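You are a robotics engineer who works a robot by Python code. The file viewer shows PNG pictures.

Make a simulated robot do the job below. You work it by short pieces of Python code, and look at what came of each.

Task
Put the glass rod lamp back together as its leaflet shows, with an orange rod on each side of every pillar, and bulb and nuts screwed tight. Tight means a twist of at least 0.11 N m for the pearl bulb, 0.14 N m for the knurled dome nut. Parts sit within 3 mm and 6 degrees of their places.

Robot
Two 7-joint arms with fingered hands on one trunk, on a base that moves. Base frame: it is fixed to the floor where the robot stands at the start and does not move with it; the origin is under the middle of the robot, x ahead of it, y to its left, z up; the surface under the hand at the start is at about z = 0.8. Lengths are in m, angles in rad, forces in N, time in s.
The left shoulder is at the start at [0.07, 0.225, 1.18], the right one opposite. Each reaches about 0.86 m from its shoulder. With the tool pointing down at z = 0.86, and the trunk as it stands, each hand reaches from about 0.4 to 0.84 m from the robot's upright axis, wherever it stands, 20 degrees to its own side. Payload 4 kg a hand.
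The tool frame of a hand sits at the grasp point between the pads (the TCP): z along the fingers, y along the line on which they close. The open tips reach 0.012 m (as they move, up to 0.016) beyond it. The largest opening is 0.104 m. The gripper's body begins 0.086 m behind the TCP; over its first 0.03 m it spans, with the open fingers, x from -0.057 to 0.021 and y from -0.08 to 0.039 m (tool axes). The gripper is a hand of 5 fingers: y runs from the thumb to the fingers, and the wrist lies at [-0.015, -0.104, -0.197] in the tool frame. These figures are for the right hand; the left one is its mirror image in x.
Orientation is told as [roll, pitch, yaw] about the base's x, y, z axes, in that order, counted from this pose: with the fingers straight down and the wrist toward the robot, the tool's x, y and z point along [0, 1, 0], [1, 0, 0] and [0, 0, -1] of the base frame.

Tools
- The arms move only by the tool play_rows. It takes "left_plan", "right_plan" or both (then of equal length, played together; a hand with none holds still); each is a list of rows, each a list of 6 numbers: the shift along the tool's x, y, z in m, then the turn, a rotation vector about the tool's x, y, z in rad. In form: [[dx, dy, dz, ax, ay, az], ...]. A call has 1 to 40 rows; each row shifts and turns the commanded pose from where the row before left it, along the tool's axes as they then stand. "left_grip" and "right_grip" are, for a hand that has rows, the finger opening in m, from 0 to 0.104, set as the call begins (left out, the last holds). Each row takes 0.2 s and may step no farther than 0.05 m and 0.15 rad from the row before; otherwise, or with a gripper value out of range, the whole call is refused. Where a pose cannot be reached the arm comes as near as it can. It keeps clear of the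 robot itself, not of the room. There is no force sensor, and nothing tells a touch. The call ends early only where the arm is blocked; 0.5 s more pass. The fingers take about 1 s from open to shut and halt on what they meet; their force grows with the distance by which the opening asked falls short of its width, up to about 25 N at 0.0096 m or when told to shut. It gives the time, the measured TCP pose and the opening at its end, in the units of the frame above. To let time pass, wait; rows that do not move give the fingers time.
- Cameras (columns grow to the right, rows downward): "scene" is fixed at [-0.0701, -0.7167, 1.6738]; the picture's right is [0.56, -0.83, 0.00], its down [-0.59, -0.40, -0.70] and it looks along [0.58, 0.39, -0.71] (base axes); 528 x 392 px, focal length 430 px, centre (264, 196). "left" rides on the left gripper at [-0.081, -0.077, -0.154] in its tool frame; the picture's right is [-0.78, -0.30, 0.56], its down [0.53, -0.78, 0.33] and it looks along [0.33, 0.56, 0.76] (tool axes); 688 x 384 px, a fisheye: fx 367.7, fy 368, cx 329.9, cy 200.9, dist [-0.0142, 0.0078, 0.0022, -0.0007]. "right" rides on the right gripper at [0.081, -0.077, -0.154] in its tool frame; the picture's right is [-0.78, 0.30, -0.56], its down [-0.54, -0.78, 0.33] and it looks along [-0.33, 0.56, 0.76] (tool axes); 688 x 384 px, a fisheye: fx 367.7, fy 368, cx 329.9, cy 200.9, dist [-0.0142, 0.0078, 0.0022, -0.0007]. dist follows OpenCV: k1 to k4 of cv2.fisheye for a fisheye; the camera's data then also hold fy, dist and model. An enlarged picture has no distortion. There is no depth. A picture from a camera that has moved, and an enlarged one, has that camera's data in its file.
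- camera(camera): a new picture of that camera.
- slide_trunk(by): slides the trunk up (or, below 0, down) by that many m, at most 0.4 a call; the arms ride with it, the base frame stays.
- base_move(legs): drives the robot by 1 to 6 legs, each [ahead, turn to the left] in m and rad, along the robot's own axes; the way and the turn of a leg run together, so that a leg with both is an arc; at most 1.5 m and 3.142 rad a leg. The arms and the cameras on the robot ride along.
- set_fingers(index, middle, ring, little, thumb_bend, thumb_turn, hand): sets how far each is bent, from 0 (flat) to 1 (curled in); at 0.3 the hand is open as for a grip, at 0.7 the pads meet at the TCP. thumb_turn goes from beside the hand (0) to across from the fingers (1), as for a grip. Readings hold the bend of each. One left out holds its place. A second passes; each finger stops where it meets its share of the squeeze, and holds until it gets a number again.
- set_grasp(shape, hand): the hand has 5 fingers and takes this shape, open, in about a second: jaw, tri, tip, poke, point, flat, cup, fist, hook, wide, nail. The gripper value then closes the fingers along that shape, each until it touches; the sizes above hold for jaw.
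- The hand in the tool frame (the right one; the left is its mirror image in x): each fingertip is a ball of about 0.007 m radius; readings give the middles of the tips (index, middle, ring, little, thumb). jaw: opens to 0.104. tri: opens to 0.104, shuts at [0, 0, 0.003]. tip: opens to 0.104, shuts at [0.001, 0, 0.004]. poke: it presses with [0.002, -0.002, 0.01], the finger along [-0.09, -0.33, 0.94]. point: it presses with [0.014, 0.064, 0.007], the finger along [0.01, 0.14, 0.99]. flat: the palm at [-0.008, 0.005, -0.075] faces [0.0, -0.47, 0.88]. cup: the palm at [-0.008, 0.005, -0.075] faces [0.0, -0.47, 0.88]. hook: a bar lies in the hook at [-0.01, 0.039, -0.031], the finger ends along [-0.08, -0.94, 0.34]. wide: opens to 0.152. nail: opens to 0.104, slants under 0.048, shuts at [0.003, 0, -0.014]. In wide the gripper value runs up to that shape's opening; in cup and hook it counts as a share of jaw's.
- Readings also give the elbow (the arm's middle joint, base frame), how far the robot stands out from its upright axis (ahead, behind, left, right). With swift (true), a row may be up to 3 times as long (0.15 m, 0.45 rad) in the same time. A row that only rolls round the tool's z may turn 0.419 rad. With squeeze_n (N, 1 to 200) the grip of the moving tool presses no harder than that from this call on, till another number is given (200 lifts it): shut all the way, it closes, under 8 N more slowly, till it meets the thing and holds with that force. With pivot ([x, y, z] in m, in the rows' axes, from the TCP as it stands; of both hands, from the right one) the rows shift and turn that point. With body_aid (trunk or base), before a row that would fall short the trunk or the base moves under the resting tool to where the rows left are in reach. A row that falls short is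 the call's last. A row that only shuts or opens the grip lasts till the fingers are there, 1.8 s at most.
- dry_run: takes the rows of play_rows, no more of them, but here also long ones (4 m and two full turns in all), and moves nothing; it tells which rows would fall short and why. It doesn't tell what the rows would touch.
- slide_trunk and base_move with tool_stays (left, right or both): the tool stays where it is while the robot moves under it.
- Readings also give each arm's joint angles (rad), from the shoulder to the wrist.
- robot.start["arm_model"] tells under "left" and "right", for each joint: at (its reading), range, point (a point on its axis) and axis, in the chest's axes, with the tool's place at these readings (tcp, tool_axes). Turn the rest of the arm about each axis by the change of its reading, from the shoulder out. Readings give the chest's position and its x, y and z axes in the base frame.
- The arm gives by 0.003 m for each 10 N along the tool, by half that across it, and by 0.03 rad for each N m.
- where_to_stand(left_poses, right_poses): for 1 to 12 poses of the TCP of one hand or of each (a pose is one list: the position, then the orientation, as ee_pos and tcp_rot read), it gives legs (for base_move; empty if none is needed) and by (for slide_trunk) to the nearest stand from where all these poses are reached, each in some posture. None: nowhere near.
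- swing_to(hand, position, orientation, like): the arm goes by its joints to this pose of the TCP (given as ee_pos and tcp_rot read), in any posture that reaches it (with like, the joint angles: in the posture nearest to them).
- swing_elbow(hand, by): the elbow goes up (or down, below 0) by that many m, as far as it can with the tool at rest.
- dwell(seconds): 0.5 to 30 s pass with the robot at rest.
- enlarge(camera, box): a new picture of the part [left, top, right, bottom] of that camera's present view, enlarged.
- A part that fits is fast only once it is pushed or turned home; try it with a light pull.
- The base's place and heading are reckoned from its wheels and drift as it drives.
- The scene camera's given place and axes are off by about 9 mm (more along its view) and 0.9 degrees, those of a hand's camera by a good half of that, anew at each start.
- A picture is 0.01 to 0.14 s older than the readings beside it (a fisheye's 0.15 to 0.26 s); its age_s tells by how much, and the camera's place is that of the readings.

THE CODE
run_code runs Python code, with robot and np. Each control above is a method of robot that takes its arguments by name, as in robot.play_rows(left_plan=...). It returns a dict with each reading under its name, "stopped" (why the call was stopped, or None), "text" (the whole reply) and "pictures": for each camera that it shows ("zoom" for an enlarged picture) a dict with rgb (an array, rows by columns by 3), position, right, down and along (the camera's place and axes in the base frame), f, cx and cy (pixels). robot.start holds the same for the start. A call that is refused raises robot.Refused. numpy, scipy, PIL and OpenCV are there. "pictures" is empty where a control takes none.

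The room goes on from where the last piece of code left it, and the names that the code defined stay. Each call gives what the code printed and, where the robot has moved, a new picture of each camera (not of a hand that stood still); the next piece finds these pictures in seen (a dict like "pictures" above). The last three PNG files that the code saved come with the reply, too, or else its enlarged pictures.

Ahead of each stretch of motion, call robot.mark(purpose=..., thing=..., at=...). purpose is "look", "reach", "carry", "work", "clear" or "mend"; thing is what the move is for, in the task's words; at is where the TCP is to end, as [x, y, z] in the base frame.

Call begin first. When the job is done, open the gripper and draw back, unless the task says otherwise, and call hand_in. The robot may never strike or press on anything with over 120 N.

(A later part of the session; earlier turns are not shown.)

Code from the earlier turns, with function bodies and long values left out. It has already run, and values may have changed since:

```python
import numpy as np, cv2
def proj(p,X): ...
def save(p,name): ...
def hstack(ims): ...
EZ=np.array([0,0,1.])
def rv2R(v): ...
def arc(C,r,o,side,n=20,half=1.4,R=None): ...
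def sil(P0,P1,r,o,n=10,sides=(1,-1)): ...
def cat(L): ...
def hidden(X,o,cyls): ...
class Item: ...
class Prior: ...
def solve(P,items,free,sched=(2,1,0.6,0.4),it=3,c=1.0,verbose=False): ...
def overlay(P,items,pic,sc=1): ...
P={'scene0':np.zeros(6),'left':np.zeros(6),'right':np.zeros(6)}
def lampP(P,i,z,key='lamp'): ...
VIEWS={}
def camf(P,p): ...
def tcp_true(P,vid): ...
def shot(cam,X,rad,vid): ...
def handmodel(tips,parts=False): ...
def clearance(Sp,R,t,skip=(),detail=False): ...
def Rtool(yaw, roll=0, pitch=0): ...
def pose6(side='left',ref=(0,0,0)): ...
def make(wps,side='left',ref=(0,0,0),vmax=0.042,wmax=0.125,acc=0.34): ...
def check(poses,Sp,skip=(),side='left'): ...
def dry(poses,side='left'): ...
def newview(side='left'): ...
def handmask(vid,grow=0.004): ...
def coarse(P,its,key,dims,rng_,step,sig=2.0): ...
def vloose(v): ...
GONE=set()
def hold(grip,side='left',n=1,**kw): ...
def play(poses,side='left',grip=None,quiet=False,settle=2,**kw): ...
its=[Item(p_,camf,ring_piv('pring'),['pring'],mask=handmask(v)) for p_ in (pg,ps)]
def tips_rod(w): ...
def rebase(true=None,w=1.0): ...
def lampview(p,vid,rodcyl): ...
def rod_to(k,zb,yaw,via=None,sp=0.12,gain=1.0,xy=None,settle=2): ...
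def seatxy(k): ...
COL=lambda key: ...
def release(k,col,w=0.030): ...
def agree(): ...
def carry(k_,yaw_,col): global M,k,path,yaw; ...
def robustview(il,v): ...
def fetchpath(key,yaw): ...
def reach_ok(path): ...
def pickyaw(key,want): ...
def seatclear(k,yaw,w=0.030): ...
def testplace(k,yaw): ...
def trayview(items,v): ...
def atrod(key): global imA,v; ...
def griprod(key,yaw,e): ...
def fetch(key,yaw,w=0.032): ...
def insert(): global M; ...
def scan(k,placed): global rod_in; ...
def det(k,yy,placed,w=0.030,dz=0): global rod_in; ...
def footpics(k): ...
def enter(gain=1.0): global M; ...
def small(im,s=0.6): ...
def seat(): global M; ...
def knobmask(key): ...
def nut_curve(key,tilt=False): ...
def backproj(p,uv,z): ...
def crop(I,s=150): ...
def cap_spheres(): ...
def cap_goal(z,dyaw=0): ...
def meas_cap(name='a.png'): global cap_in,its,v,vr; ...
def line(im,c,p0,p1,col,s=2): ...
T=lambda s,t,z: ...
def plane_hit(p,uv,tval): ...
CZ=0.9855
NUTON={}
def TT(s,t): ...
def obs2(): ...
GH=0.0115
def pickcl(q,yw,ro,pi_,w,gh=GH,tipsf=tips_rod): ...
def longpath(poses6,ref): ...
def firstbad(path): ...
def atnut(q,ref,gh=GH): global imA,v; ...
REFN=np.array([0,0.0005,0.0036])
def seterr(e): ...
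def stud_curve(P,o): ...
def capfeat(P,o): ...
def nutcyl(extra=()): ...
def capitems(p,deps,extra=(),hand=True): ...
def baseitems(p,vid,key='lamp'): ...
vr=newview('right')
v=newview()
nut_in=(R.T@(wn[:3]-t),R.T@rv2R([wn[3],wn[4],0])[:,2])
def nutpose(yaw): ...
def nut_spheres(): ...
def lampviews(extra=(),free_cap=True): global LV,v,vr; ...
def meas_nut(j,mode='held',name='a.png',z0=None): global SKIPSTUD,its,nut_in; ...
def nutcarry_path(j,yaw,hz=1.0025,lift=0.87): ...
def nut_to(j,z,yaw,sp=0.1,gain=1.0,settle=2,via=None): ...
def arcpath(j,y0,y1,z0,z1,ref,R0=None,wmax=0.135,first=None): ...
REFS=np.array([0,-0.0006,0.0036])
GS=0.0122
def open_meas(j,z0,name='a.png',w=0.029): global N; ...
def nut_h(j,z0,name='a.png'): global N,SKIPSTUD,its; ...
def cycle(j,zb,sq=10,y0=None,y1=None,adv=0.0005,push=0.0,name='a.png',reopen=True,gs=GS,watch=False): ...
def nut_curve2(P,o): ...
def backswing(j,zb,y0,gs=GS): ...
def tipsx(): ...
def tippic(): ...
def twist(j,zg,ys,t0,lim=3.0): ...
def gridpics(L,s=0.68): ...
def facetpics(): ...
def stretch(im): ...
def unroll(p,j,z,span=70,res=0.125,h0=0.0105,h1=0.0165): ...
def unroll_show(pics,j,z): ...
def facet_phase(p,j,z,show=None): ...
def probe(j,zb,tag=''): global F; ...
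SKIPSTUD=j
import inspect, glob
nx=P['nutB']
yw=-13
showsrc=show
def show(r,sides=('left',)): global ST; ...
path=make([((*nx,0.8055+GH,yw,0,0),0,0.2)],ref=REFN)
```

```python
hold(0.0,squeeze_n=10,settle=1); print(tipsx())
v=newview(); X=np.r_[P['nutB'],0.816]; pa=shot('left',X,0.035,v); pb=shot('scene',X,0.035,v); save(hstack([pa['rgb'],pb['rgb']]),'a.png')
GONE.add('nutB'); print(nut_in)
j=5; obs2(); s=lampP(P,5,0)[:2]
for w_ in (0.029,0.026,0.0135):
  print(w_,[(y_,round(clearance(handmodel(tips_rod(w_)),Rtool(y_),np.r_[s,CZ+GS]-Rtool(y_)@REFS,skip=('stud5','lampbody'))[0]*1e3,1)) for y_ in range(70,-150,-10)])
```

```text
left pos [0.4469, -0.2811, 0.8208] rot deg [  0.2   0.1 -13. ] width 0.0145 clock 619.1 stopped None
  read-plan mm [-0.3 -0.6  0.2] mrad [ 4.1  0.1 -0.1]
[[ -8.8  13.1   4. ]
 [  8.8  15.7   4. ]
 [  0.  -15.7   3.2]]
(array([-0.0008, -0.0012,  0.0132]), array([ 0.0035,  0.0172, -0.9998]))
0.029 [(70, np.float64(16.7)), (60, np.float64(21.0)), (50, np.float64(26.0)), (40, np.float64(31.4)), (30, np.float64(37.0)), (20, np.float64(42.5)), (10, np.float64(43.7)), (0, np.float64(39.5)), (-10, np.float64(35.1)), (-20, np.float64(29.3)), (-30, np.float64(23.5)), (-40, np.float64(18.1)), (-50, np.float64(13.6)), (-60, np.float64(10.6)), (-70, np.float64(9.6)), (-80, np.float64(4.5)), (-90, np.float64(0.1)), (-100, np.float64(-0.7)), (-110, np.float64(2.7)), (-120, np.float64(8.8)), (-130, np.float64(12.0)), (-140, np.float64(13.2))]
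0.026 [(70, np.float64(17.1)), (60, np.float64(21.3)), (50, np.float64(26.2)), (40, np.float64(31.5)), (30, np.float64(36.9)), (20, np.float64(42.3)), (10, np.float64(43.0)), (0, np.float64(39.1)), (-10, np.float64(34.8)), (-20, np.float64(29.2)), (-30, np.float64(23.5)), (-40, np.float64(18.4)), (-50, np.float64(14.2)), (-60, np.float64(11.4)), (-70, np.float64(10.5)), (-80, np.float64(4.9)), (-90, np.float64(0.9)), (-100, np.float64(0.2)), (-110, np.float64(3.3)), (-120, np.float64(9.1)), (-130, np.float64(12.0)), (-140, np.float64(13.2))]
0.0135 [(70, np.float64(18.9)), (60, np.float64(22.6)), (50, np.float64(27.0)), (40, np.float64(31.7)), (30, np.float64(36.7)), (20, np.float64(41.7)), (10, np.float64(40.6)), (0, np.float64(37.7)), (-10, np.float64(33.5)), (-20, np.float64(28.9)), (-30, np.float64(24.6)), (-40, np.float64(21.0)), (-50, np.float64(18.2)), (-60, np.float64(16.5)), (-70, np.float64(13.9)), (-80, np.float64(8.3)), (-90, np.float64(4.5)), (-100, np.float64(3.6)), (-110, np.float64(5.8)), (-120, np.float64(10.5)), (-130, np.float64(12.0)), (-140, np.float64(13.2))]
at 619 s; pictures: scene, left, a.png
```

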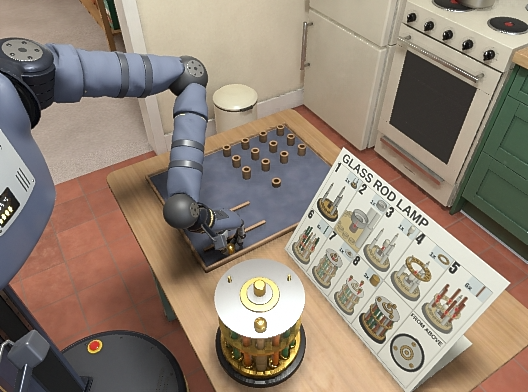

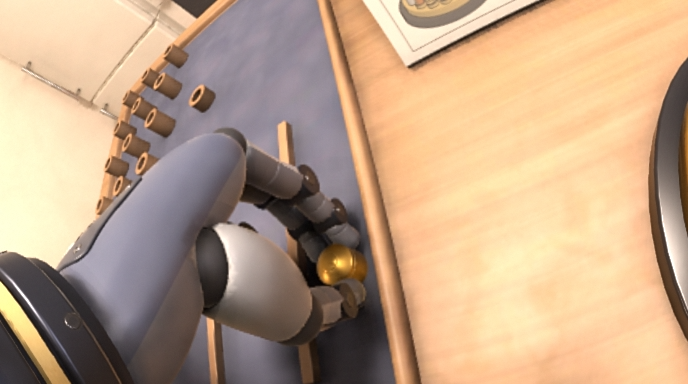

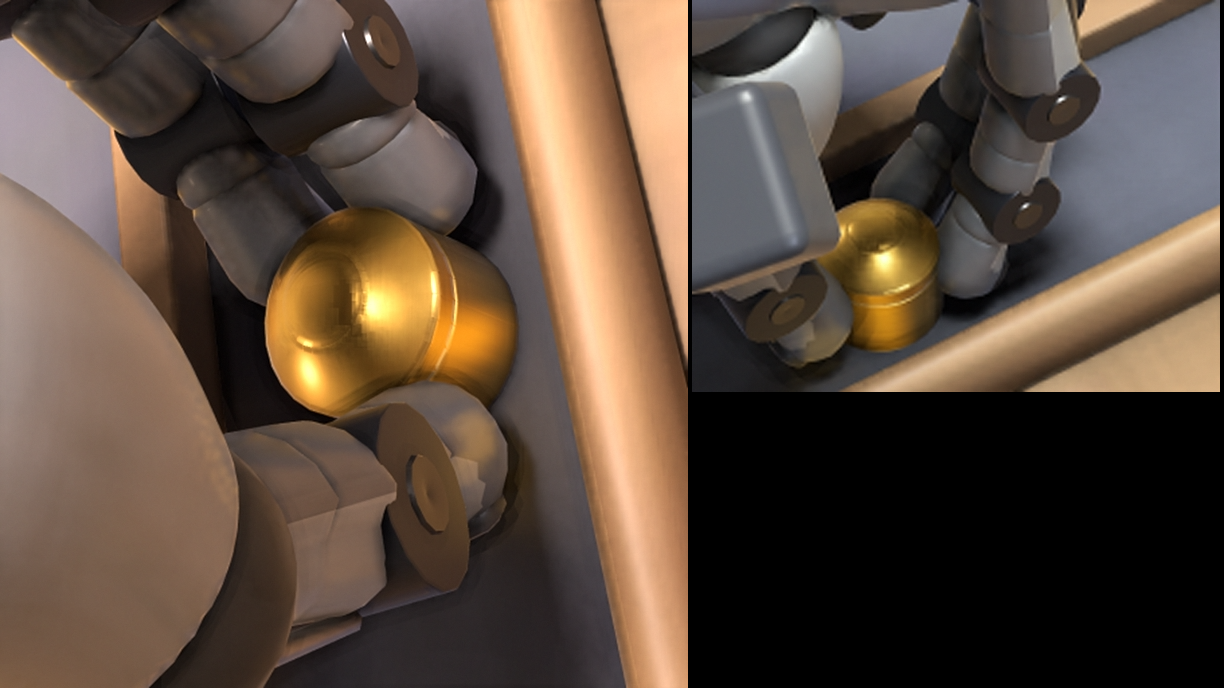

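```python
nut_in=(np.array([0,-0.0005,0.0152]),np.array([0,0,-1.0]))
j=5; Y0=55; Y1=-125
path=nutcarry_path(j,Y0); Sp=np.vstack([handmodel(tips_rod(0.0135)),nut_spheres()])
print([ (round(clearance(Sp,*q_,skip=('floor',))[0]*1e3,1),clearance(Sp,*q_,skip=('floor',))[1]) for q_ in path]); print(reach_ok(path))
s=lampP(P,5,0)[:2]
ext=[(Rtool(y_),np.r_[s,CZ+GS]-Rtool(y_)@REFS) for y_ in np.arange(55,-126,-7.5)]
print(len(path),len(ext))
r=dry(path+ext[:40-len(path)])
```

```text
[(np.float64(7.5), 'rim'), (np.float64(32.0), 'rim'), (np.float64(59.8), 'rim'), (np.float64(83.8), 'lampbody'), (np.float64(104.4), 'lampbody'), (np.float64(124.2), 'lampbody'), (np.float64(127.8), 'lampbody'), (np.float64(127.4), 'lampbody'), (np.float64(120.6), 'lampbody'), (np.float64(105.2), 'lampbody'), (np.float64(79.5), 'lampbody'), (np.float64(58.1), 'lampbody'), (np.float64(46.6), 'stud5'), (np.float64(38.4), 'stud5'), (np.float64(18.5), 'stud5'), (np.float64(7.2), 'stud5')]
True
16 25
every row is in reach
left fingertips at the last pose, as now bent (base frame): [[0.271, -0.42, 0.996], [0.285, -0.43, 0.996], [0.311, -0.418, 1.061], [0.32, -0.423, 1.067], [0.292, -0.398, 0.997]]
at 619 s; pictures: scene
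```

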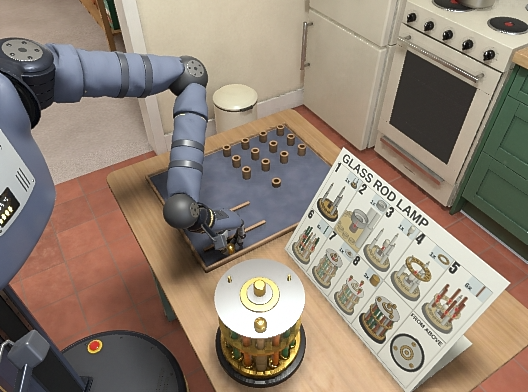

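```python
robot.mark(purpose='carry',thing='second dome nut',at=[float(s[0]),float(s[1]),1.004])
play(path,settle=2); print(tipsx())
N=meas_nut(j); save(LV['im'](),'b.png')
```

```text
left pos [0.2847, -0.4111, 1.0175] rot deg [ 0.1  0.1 55.1] width 0.0149 clock 622.9 stopped None
  read-plan mm [-2.2  2.  -1.9] mrad [0.3 2.2 2.1]
[[ -8.8  13.1   4. ]
 [  8.7  14.    3.3]
 [ -0.9 -14.4   3.2]]
fits [0.32 0.32 0.23] 0.44 [58, 0] 51 | over cap 19.14 off [-0.9  1. ] tilt [0.3 0.1] | in tool [-0.3  0.4 13.6] | lamp [ 0.1 -0.1] cap [-0.6 -0.5]
at 623 s; pictures: scene, left, a.png, b.png
```

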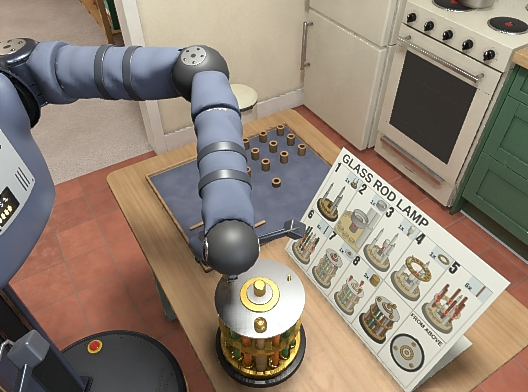

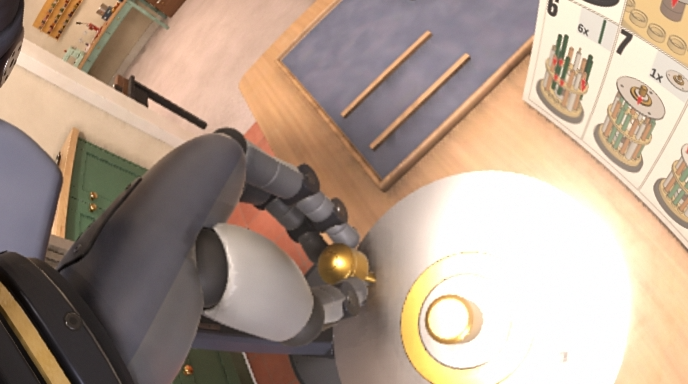

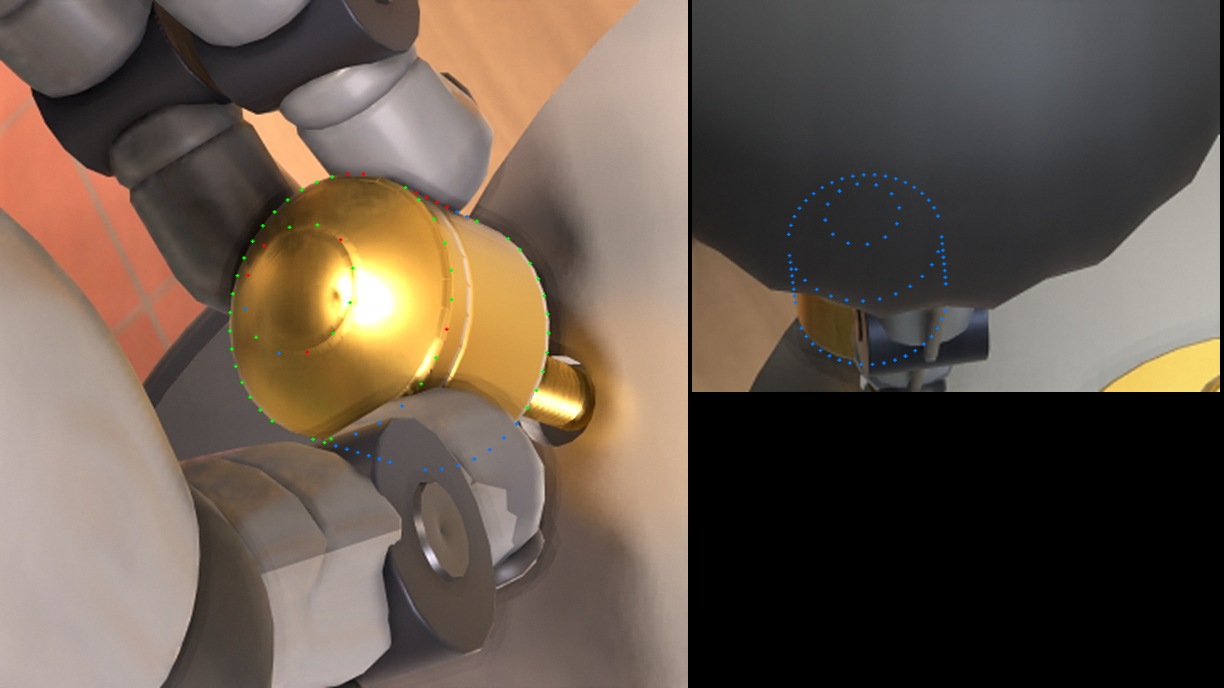

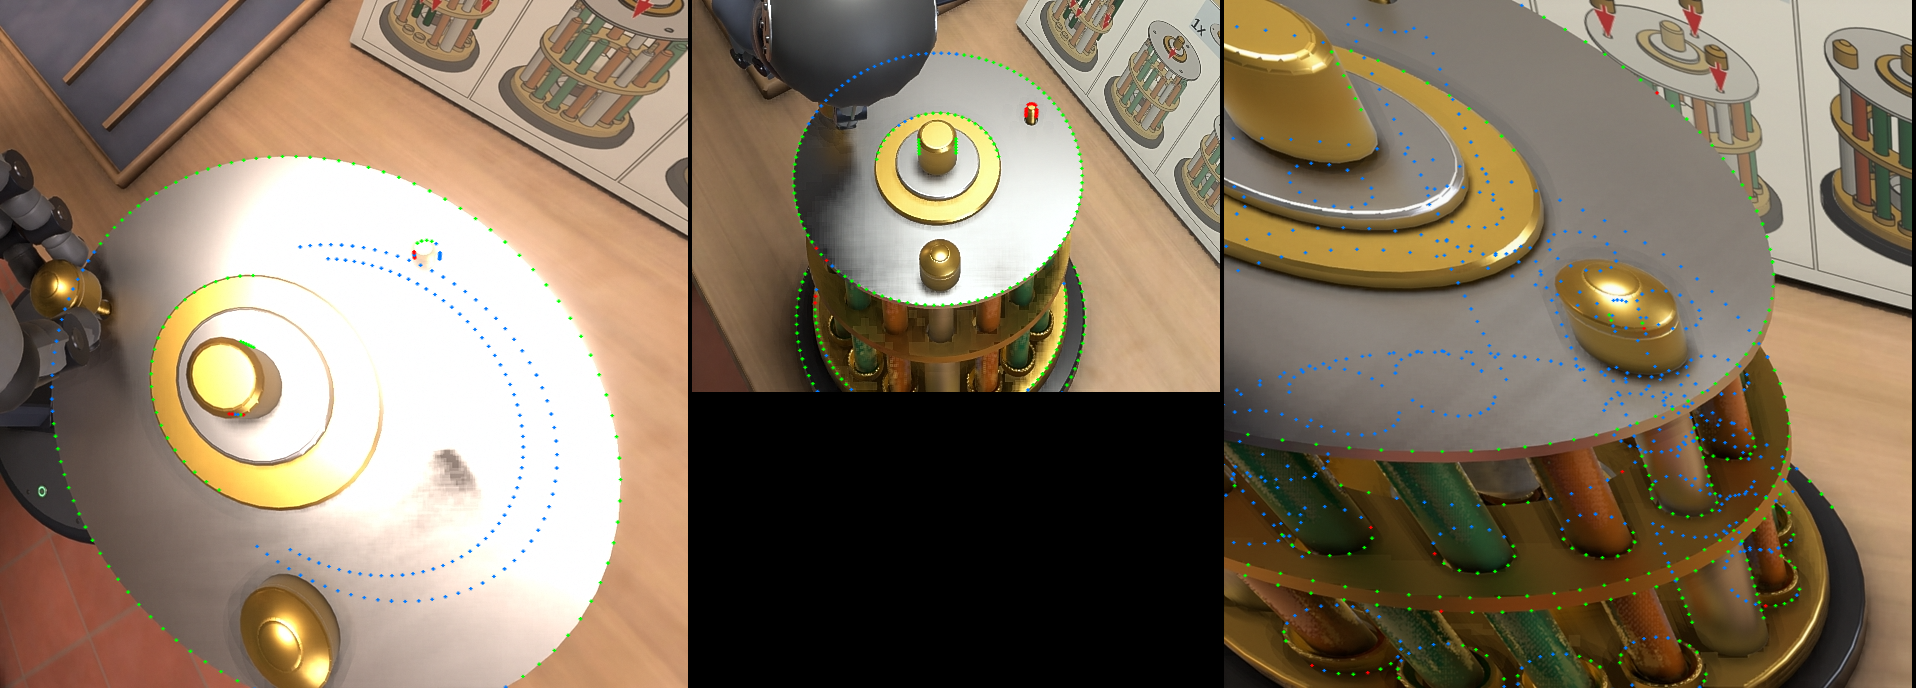

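```python
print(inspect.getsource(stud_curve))
def studov(j,cam='left',rad=0.02,z=0.995,vid=None):
    s=lampP(P,j,0)[:2]; vid=vid or (v if cam!='right' else vr); p_=shot(cam,np.r_[s,z],rad,vid); a_=np.linspace(0,2*np.pi,40)
    X=np.vstack([np.c_[s[0]+r_*np.cos(a_),s[1]+r_*np.sin(a_),np.full(40,z_)] for r_,z_ in ((0.003,CZ),(0.003,0.991),(0.003,0.997))])
    return p_,X
p_,X=studov(5)
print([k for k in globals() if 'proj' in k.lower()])
showsrc('proj'); 
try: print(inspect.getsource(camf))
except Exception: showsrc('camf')
```

```text
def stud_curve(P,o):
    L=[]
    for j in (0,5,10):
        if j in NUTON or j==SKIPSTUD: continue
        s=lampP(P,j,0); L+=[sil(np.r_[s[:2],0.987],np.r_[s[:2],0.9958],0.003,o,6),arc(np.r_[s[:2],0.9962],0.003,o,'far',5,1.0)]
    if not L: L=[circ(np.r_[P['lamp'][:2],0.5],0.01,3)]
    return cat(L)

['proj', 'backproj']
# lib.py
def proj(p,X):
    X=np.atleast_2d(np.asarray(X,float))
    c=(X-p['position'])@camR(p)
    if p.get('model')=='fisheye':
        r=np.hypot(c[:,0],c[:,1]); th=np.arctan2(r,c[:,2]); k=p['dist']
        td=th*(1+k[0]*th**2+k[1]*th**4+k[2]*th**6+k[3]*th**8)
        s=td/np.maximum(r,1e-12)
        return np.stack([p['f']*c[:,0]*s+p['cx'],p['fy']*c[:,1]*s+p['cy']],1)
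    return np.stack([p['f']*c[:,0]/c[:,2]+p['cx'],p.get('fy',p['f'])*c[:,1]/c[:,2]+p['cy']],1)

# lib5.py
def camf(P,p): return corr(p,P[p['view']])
at 623 s; pictures: 3196_zoom.png
```

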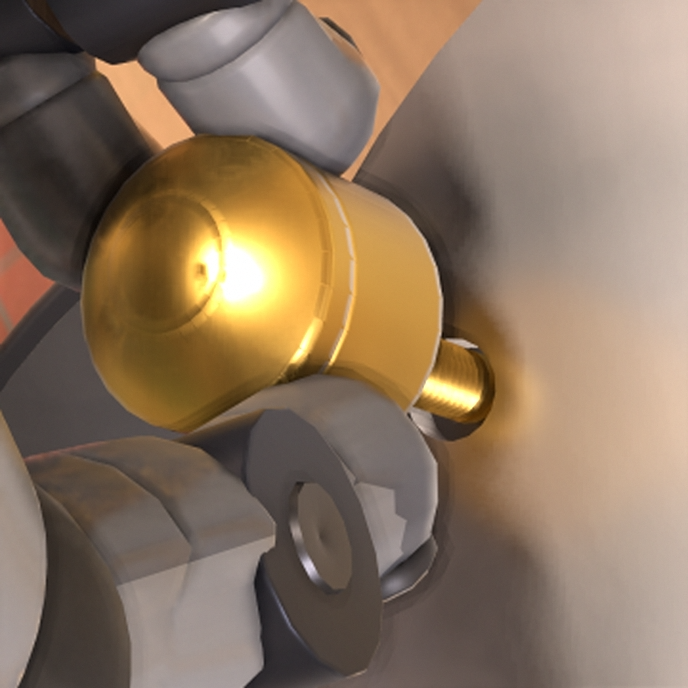

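```python
def drawpts(p_,X,col=(0,255,0)):
    im=p_['rgb'].copy(); 
    for u in proj(camf(P,p_),X): cv2.circle(im,(int(round(u[0])),int(round(u[1]))),1,col,-1)
    return im
save(drawpts(p_,X),'a.png')
```

```text
at 623 s; pictures: a.png
```

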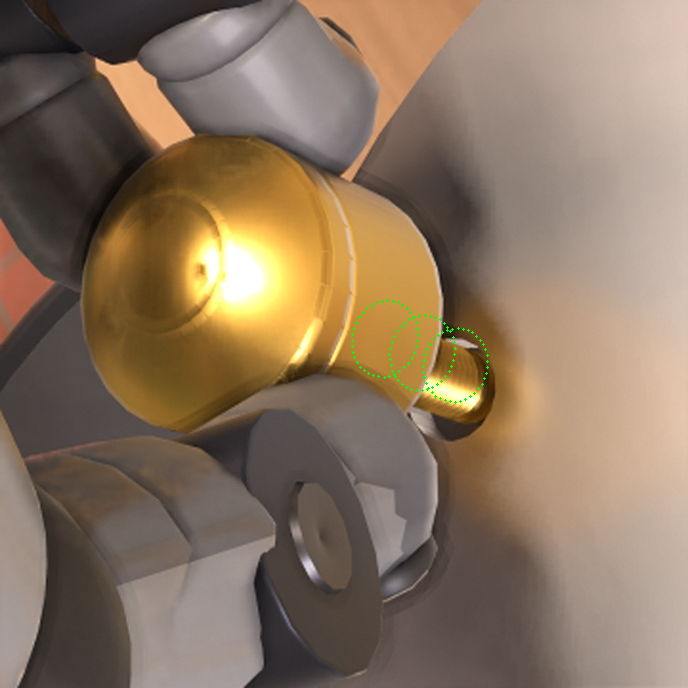

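```python
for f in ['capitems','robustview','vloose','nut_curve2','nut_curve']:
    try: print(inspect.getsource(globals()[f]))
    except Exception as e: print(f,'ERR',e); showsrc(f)
print((P[v]-P['left'])*1e3)
p10,X10=studov(10,rad=0.02); p0,X0=studov(0,rad=0.012)
s10=lampP(P,10,0)[:2]; a_=np.linspace(0,2*np.pi,80)
X10=np.vstack([np.c_[s10[0]+r_*np.cos(a_),s10[1]+r_*np.sin(a_),np.full(80,z_)] for r_,z_ in ((0.0109,CZ),(0.0109,CZ+0.0162))])
save(hstack([drawpts(p10,X10),drawpts(p0,X0)]),'a.png')
```

```text
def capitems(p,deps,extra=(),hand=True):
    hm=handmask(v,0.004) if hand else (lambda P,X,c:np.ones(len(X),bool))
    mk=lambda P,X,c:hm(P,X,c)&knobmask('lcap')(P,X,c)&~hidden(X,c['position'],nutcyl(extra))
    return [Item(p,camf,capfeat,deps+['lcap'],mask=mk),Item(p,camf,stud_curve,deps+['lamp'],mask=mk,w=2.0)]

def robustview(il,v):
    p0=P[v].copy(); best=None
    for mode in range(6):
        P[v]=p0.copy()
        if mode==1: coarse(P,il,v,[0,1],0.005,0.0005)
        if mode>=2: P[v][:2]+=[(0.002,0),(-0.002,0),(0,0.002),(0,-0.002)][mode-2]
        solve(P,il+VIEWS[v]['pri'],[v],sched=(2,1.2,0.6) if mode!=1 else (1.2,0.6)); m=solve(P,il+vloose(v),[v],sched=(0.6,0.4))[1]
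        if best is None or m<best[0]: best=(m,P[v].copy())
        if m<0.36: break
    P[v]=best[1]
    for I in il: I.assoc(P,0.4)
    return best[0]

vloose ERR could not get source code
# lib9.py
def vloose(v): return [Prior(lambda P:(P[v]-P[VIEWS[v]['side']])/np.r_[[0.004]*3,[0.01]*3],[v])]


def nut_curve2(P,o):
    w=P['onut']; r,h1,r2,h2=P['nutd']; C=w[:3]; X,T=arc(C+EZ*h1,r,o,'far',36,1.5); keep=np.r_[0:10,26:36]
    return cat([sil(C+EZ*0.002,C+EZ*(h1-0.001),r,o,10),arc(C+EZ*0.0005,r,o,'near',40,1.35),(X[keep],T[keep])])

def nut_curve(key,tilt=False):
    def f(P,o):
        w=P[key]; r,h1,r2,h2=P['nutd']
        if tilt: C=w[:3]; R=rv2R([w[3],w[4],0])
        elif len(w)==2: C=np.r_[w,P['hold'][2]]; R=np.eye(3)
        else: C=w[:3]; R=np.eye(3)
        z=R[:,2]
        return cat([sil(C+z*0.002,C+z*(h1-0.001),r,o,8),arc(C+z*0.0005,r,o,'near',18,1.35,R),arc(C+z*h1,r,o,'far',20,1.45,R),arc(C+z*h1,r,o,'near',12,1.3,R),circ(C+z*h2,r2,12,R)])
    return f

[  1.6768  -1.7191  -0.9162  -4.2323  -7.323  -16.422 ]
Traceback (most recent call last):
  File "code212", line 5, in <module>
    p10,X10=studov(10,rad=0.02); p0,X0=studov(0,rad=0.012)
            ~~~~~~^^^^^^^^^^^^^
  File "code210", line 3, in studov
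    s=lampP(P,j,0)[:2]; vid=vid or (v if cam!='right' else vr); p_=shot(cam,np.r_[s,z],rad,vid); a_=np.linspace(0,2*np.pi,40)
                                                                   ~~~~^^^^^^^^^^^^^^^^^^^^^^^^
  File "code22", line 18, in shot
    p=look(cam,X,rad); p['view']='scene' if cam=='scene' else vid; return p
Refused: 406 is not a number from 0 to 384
at 623 s; pictures: none, as the robot has not moved
```

```python
def fixednut(i):
    def f(P,o):
        r,h1,r2,h2=P['nutd']; C=np.r_[lampP(P,i,0)[:2],CZ-0.0003 if i in SEATED else NUTON[i]]; X,T=arc(C+EZ*h1,r,o,'far',36,1.5); keep=np.r_[0:10,26:36]
        return cat([sil(C+EZ*0.002,C+EZ*(h1-0.001),r,o,8),arc(C+EZ*0.0005,r,o,'near',24,1.35),(X[keep],T[keep])])
    return f
SEATED={10}
def studlow(j,ztop=0.9895):
    return lambda P,o: cat([sil(np.r_[lampP(P,j,0)[:2],0.9845],np.r_[lampP(P,j,0)[:2],ztop],0.003,o,10)])
def refit_left(j,extra,ztop=0.9895,stud=True):
    Lx=P['lamp'][:2]; pl=shot('left',(*Lx,0.97),0.10,v); pz=shot('left',(*lampP(P,j,0)[:2],0.995),0.02,v)
    hm=handmask(v,0.004); mk=lambda P,X,c:hm(P,X,c)&knobmask('lcap')(P,X,c)&~hidden(X,c['position'],nutcyl(extra))
    il=[Item(pl,camf,capfeat,[v,'lcap'],mask=mk)]+[Item(pl,camf,fixednut(i),[v],mask=lambda P,X,c:hm(P,X,c)&knobmask('lcap')(P,X,c)) for i in SEATED]
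    iz=[Item(pz,camf,studlow(j,ztop),[v],mask=handmask(v,0.0003))] if stud else []
    P[v]=P['left'].copy(); coarse(P,il,v,[0,1],0.005,0.0005)
    m=solve(P,il+VIEWS[v]['pri'],[v],sched=(2,1.2,0.6))[1]; print(round(m,2),((P[v]-P['left'])*1e3).round(1))
    m=solve(P,il+iz+VIEWS[v]['pri'],[v],sched=(1.2,0.6,0.4))[1]; print(round(m,2),((P[v]-P['left'])*1e3).round(1),[int(I.ok.sum()) for I in il+iz])
    return hstack([overlay(P,il,pl),overlay(P,iz,pz)])
B=N['B']; save(refit_left(5,[(*B[:2],0.014,B[2]-0.001,B[2]+0.024)]),'a.png')
```

```text
0.2 [ 1.6 -1.9 -0.8  1.1 -1.4 -2.2]
0.22 [ 1.7 -2.  -0.8  1.6 -1.4 -1.1] [112, 48, 20]
at 623 s; pictures: a.png
```

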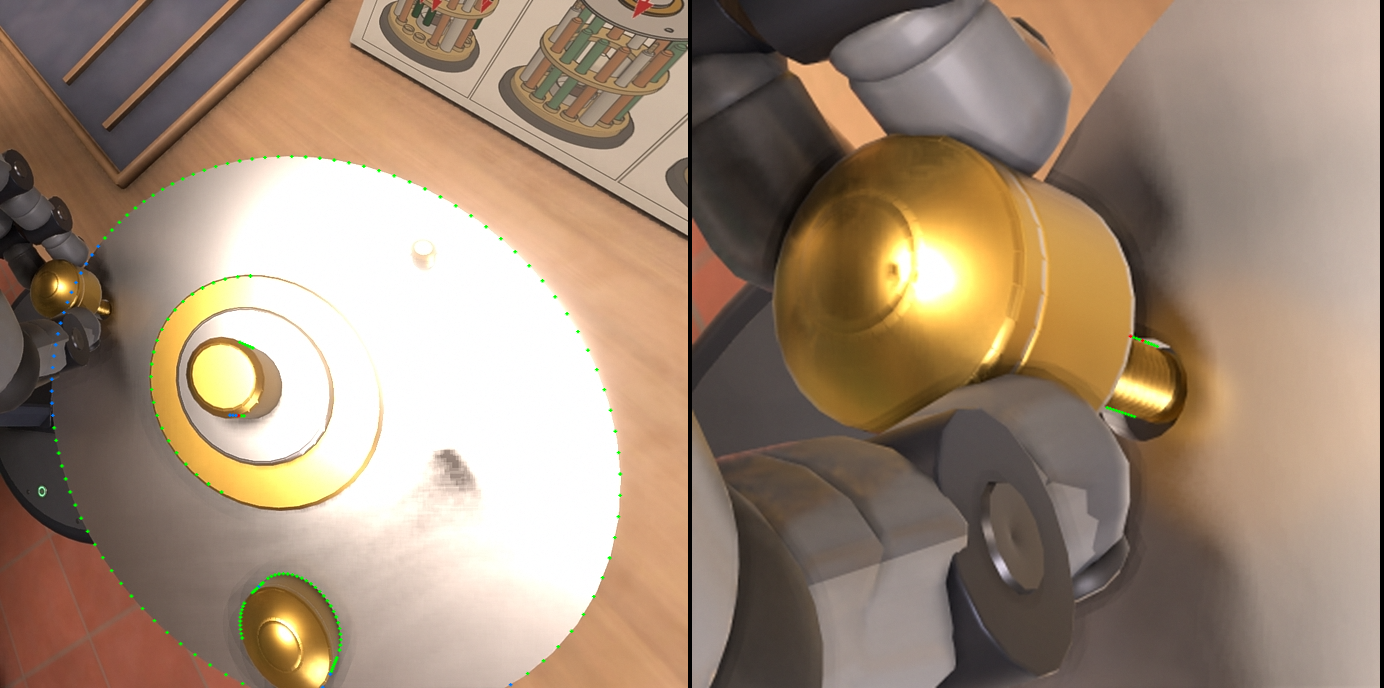

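```python
_lampviews0=lampviews
STUDZ=None
def refit_left(j,extra,ztop=None):
    Lx=P['lamp'][:2]; pl=shot('left',(*Lx,0.97),0.10,v)
    hm=handmask(v,0.004); mk=lambda P,X,c:hm(P,X,c)&knobmask('lcap')(P,X,c)&~hidden(X,c['position'],nutcyl(extra))
    ex2=lambda P,X,c:hm(P,X,c)&knobmask('lcap')(P,X,c)&~hidden(X,c['position'],list(extra))
    il=[Item(pl,camf,capfeat,[v],mask=mk)]+[Item(pl,camf,fixednut(i),[v],mask=ex2) for i in SEATED]; iz=[]
    if ztop: pz=shot('left',(*lampP(P,j,0)[:2],0.995),0.02,v); iz=[Item(pz,camf,studlow(j,ztop),[v],mask=handmask(v,0.0003))]
    best=None
    for mode in range(6):
        P[v]=P['left'].copy()
        if mode==0: coarse(P,il,v,[0,1],0.005,0.0005)
        if mode>=2: P[v][:2]+=[(0.002,0),(-0.002,0),(0,0.002),(0,-0.002)][mode-2]
        solve(P,il+VIEWS[v]['pri'],[v],sched=(2,1.2,0.6)); m=solve(P,il+iz+VIEWS[v]['pri'],[v],sched=(1.0,0.6,0.4))[1]
        if best is None or m<best[0]: best=(m,P[v].copy())
        if m<0.33: break
    P[v]=best[1]
    for I in il+iz: I.assoc(P,0.4)
    return best[0],(lambda:hstack([overlay(P,il,pl)]+([overlay(P,iz,pz)] if iz else [])))
def lampviews(extra=(),free_cap=True):
    global v,vr,LV
    v=newview(); vr=newview('right'); Lx=P['lamp'][:2]
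    m1,im1=refit_left(SKIPSTUD,extra,STUDZ)
    ps=shot('scene',(*Lx,0.94),0.115,v); pr=shot('right',(*Lx,0.95),0.105,vr)
    ir=lampview(pr,vr,[(*Lx,0.085,0.979,0.988)]+list(extra)); coarse(P,ir,vr,[0,1],0.004,0.0004); solve(P,ir+vloose(vr),[vr],sched=(1.2,0.6,0.4))
    icr=capitems(pr,[vr],extra); m2=solve(P,ir+icr[:1]+vloose(vr),[vr],sched=(0.6,0.4))[1]; l0=P['lamp'].copy()
    P['lamp2']=l0.copy(); ib2=baseitems(ps,None,'lamp2'); m3=solve(P,ib2+[Prior(lambda P:(P['lamp2']-l0)/[0.01,0.01,1e-4],['lamp2'])],['lamp2'],sched=(2.5,1.5,0.8,0.5))[1]
    LV=dict(m=(m1,m2,m3),shift=(P['lamp2']-l0)[:2],im=lambda:hstack([im1(),overlay(P,ib2,ps)]))
    return max(m1,m2)
print(P['lcap'])
STUDZ=0.9895
N=meas_nut(j); print(((P[v]-P['left'])*1e3).round(1)); save(LV['im'](),'b.png')
```

```text
[ 0.2918 -0.4764  0.9853 -0.0008  0.0023 -0.43  ]
fits [0.2  0.29 0.23] 0.49 [60, 0] 51 | over cap 19.51 off [0.5 0.9] tilt [1.5 0. ] | in tool [-0.4  0.2 13.2] | lamp [ 0.1 -0.1] cap [-0.6 -0.5]
[ 1.6 -2.  -0.8  1.5 -1.3 -1.2]
at 623 s; pictures: a.png, b.png
```

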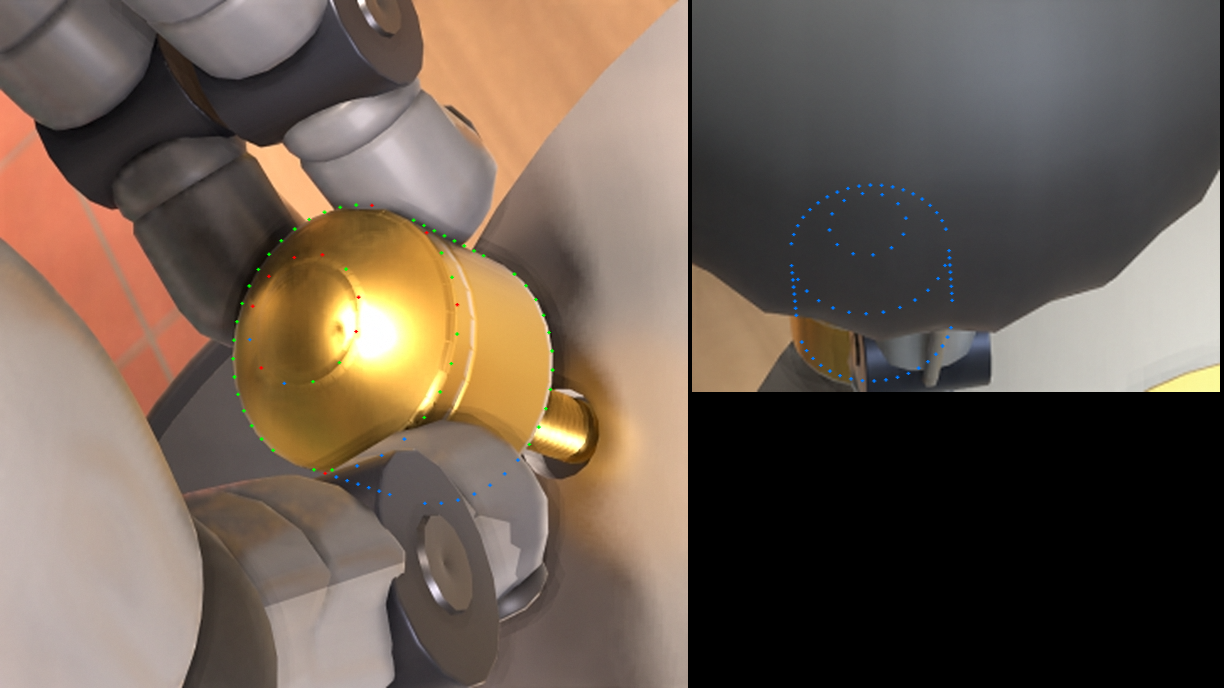

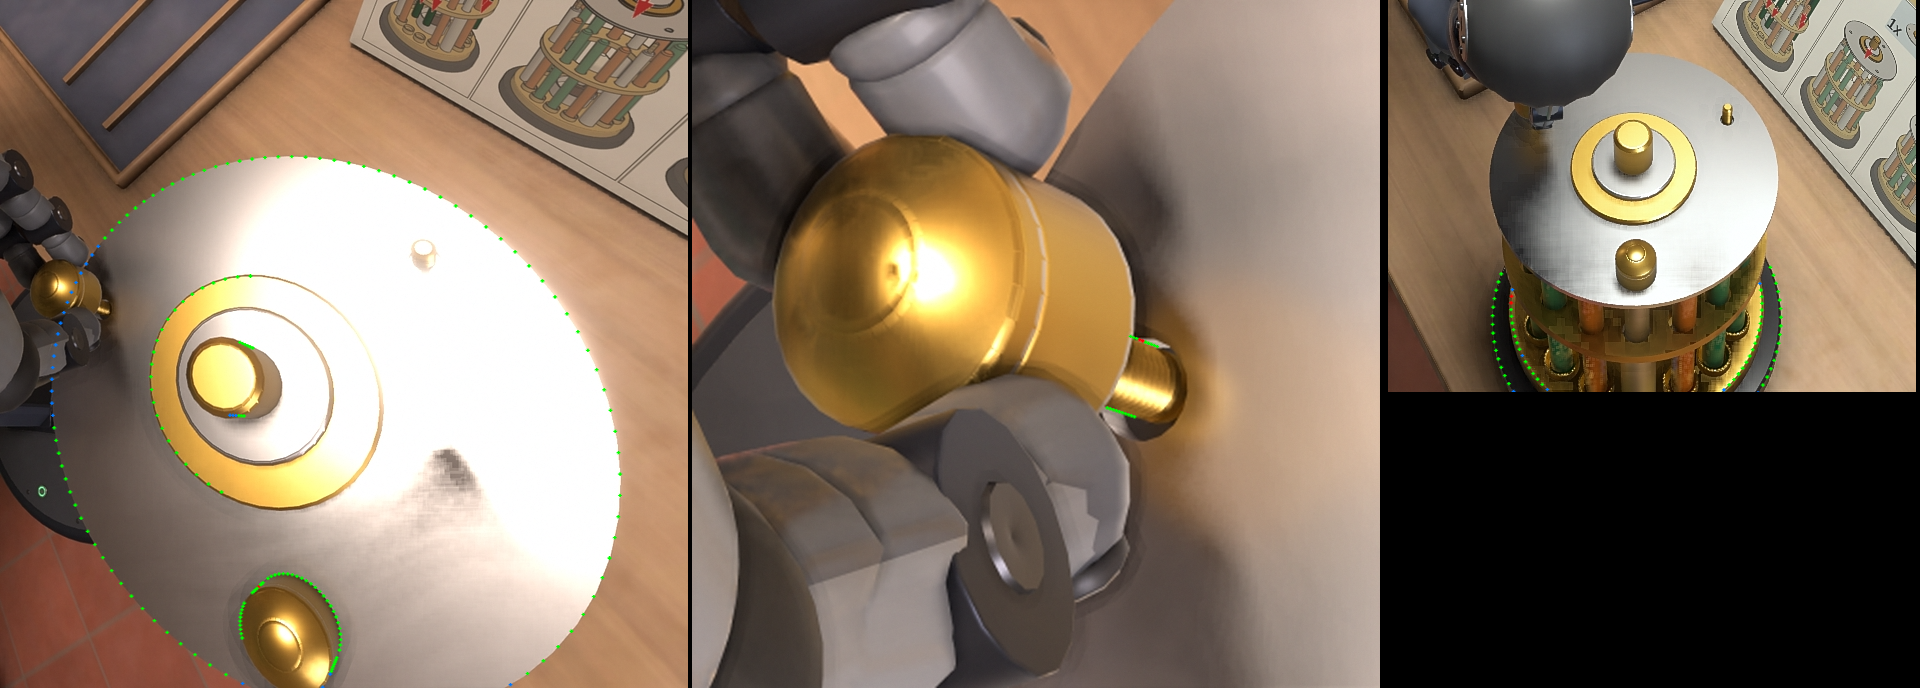

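```python
I0,I1=its; ps_=I1.pic; print(ps_['rgb'].shape)
def mks(P,X,c):
    u=proj(c,X); return (u[:,0]<155)&(u[:,1]>328)
def dense(P,o):
    w=P['hnut']; r,h1,r2,h2=P['nutd']; C=w[:3]; R=rv2R([w[3],w[4],0]); z=R[:,2]
    return cat([sil(C+z*0.001,C+z*(h1-0.001),r,o,24),arc(C+z*0.0005,r,o,'near',60,1.4,R)])
I2=Item(ps_,camf,dense,['hnut'],mask=mks); h0=P['hnut'].copy(); h0[3:]=0
pri=[Prior(lambda P:(P['hnut']-h0)/[0.003,0.003,0.003,0.03,0.03],['hnut'])]
m=solve(P,[I0,I2]+pri,['hnut'],sched=(1.2,0.8,0.5,0.4))[1]; w=P['hnut']; R,t=tcp_true(P,v); z=rv2R([w[3],w[4],0])[:,2]
print(m,int(I2.ok.sum()),'off',((w[:2]-s)*1e3).round(1),'h',(w[2]-CZ)*1e3,'tilt',np.degrees(z[:2]),'in tool',(R.T@(w[:3]-t)*1e3).round(1))
save(hstack([overlay(P,[I0],I0.pic),cv2.resize(overlay(P,[I2],ps_)[250:,40:260],None,fx=3,fy=3)]),'a.png')
```

```text
(392, 528, 3)
0.711635498674373 22 off [0.4 1.7] h 18.16321840164803 tilt [0.4191 0.1889] in tool [ 0.1  0.8 14.3]
at 623 s; pictures: a.png
```

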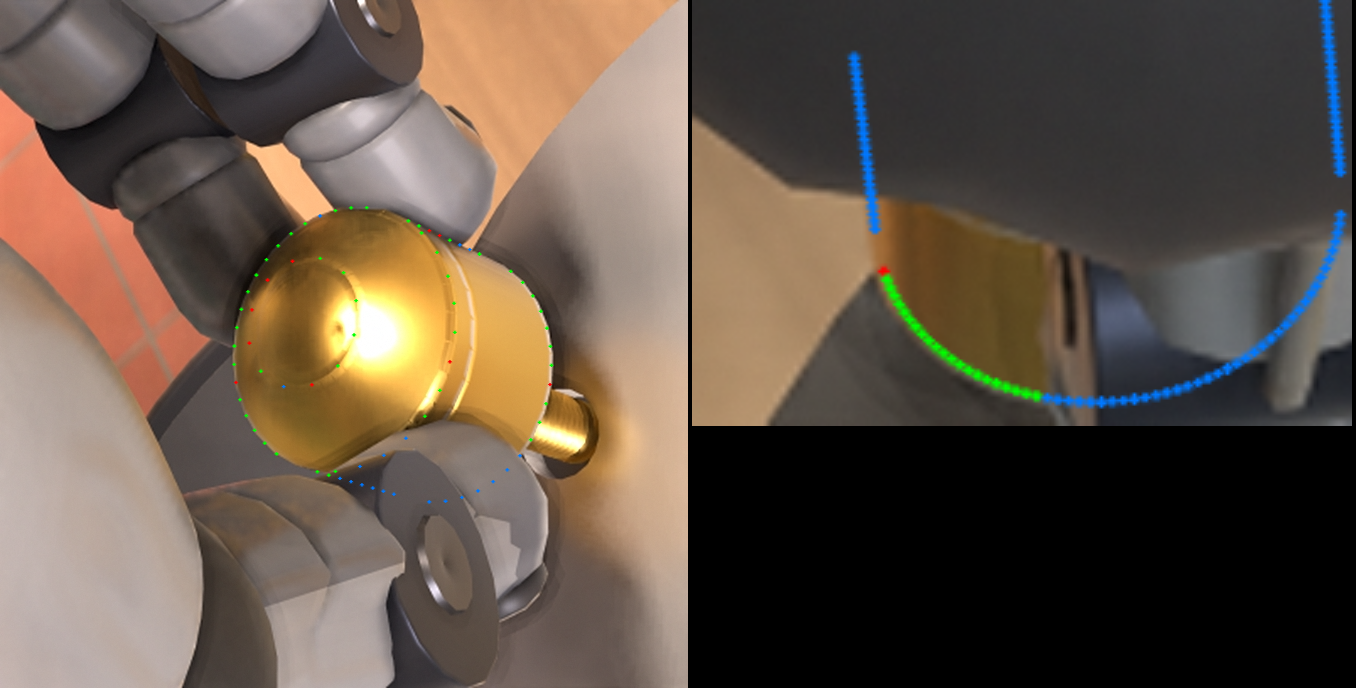

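```python
nut_in=(np.array([0.0,0.0006,0.0141]),np.array([0,0,-1.0])); NI=nut_in
rebase(tcp_true(P,v),1.0)
nut_to(j,0.9988,Y0)
def meas_fixed(j,zt=0.0141):
    """nut's depth in the hand is kept; only its sideways place is read from the hand camera"""
    global nut_in
    keep=nut_in; N_=meas_nut(j); R,t=tcp_true(P,v); c=np.array([-0.081,-0.077,-0.154]); b=nut_in[0]; b=c+(b-c)*(zt-c[2])/(b[2]-c[2]); nut_in=(b,keep[1]); B=t+R@b
    print('   depth kept: in tool',(b*1e3).round(1),'off',((B[:2]-lampP(P,j,0)[:2])*1e3).round(1),'over cap %.1f'%((B[2]-CZ)*1e3),'view',((P[v]-P['left'])*1e3).round(1)); N_['B2']=B; return N_
STUDZ=0.9865; N=meas_fixed(j); save(LV['im'](),'b.png')
```

```text
true-cmd mm [ 0.9  1.3 -0.3] mrad [-3.5 -2.2  0.1]
fits [0.17 0.31 0.21] 0.39 [60, 0] 51 | over cap 13.33 off [ 1.4 -1.3] tilt [-0.3  1.5] | in tool [-0.5  0.5 13.7] | lamp [ 0.1 -0.1] cap [-0.6 -0.5]
   depth kept: in tool [-0.3  0.7 14.1] off [ 1.4 -1. ] over cap 12.7 view [ 1.6  0.1  0.   1.9 -0.5 -0.2]
at 624 s; pictures: scene, left, a.png, b.png
```

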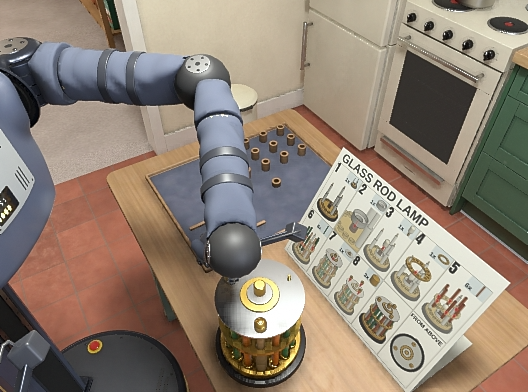

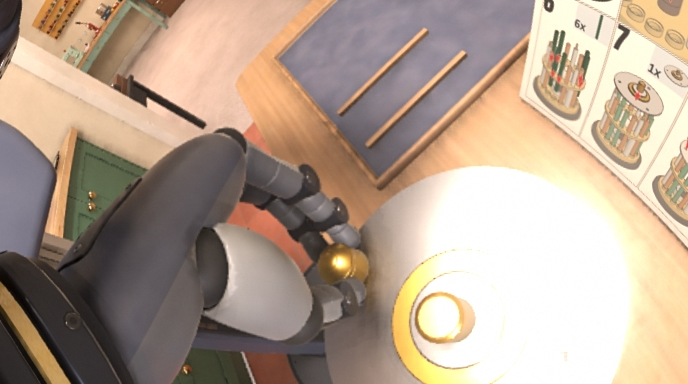

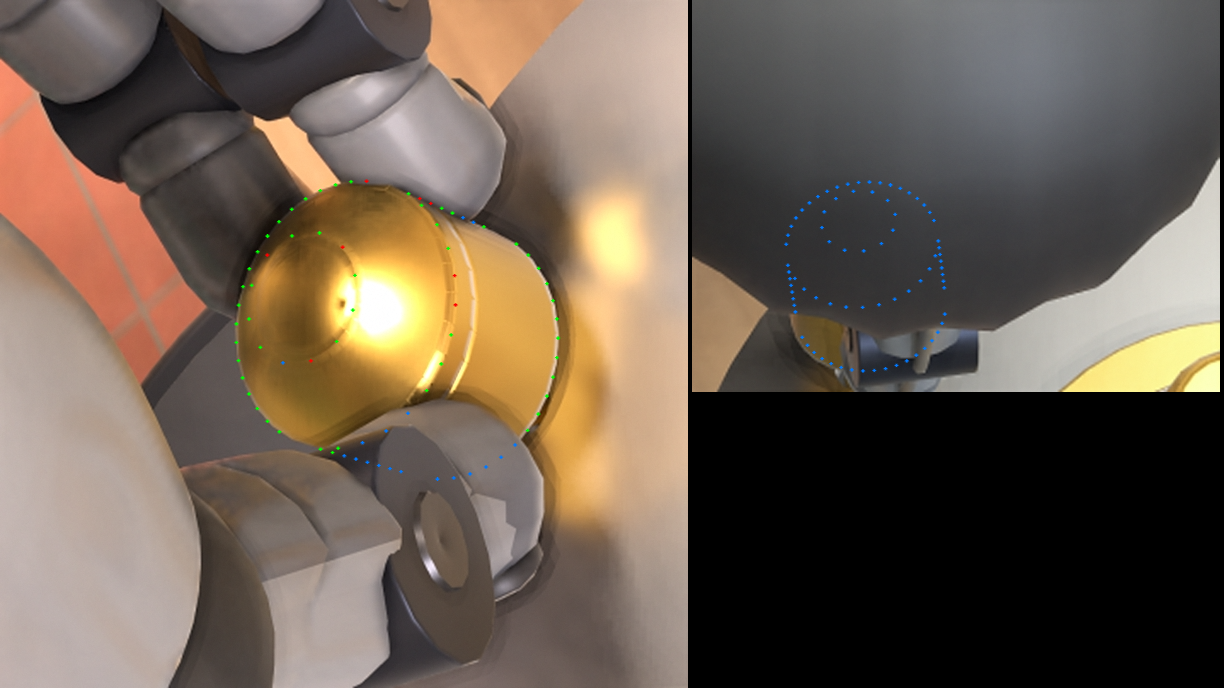

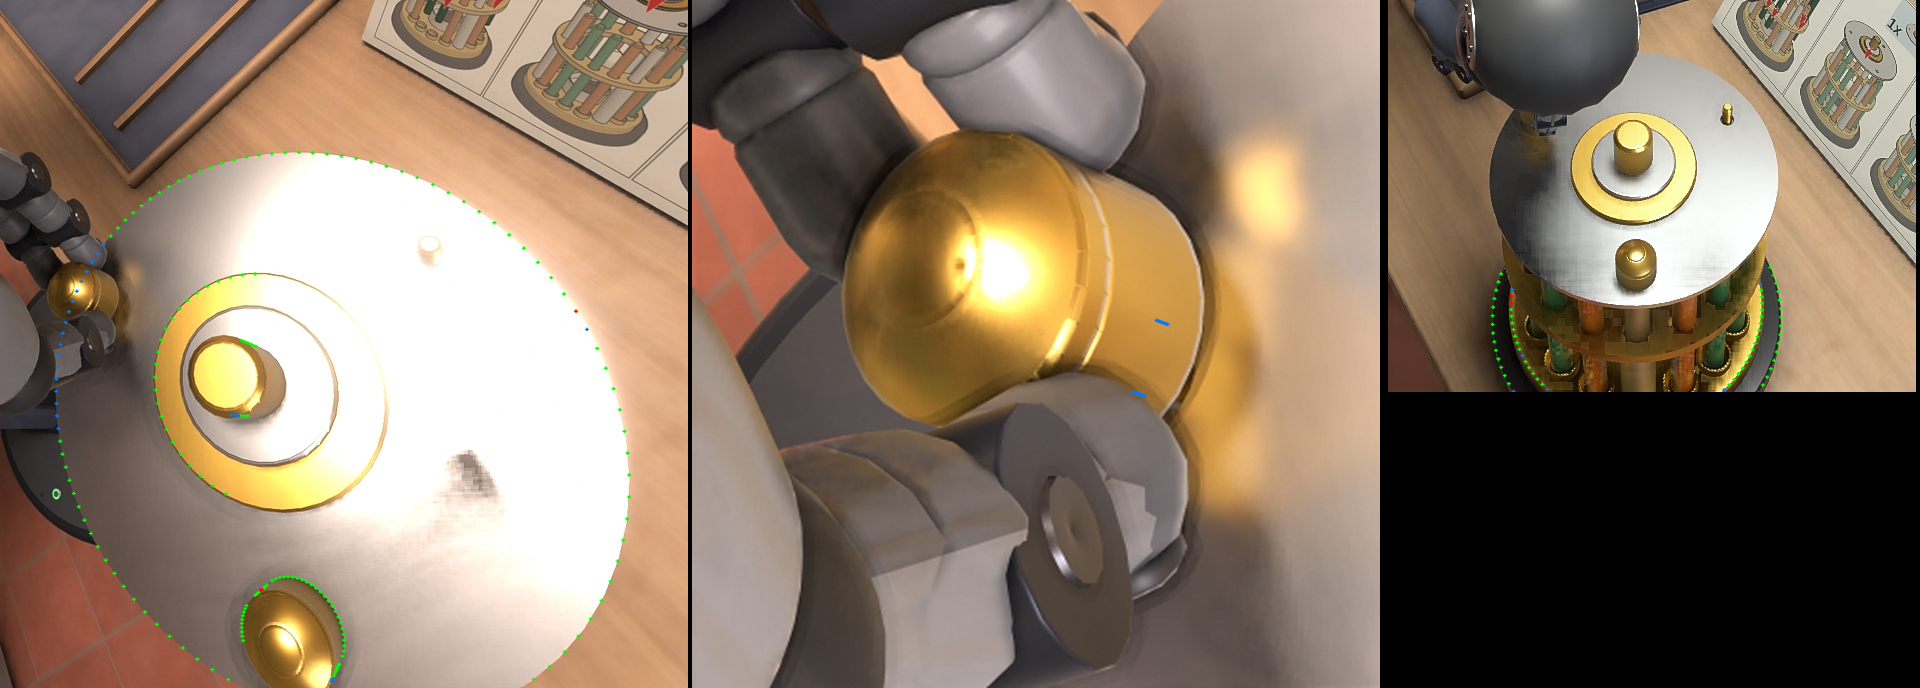

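```python
STUDZ=None
rebase(tcp_true(P,v),1.0); print(pose6(ref=nut_in[0]))
nut_to(j,0.9895,Y0,gain=0.8,via=0.9975,sp=0.06); print(tipsx())
N=meas_fixed(j)
```

```text
true-cmd mm [ 1.9  0.7 -0.9] mrad [-5.1  0.9  2.5]
[ 0.2878 -0.4132  0.9982 55.1332  0.1025 -0.1555]
[[ -8.8  13.1   4. ]
 [  8.9  13.6   3.2]
 [ -0.9 -14.4   3.2]]
fits [0.17 0.29 0.23] 0.62 [58, 0] 50 | over cap 5.70 off [ 0.2 -1.1] tilt [-0.1  1.1] | in tool [-0.5  0.3 13.7] | lamp [ 0.1 -0.1] cap [-0.6 -0.5]
   depth kept: in tool [-0.3  0.5 14.1] off [ 0.2 -0.9] over cap 5.1 view [ 0.6 -0.1  0.9  1.4 -0.4  0.4]
at 625 s; pictures: scene, left, a.png
```

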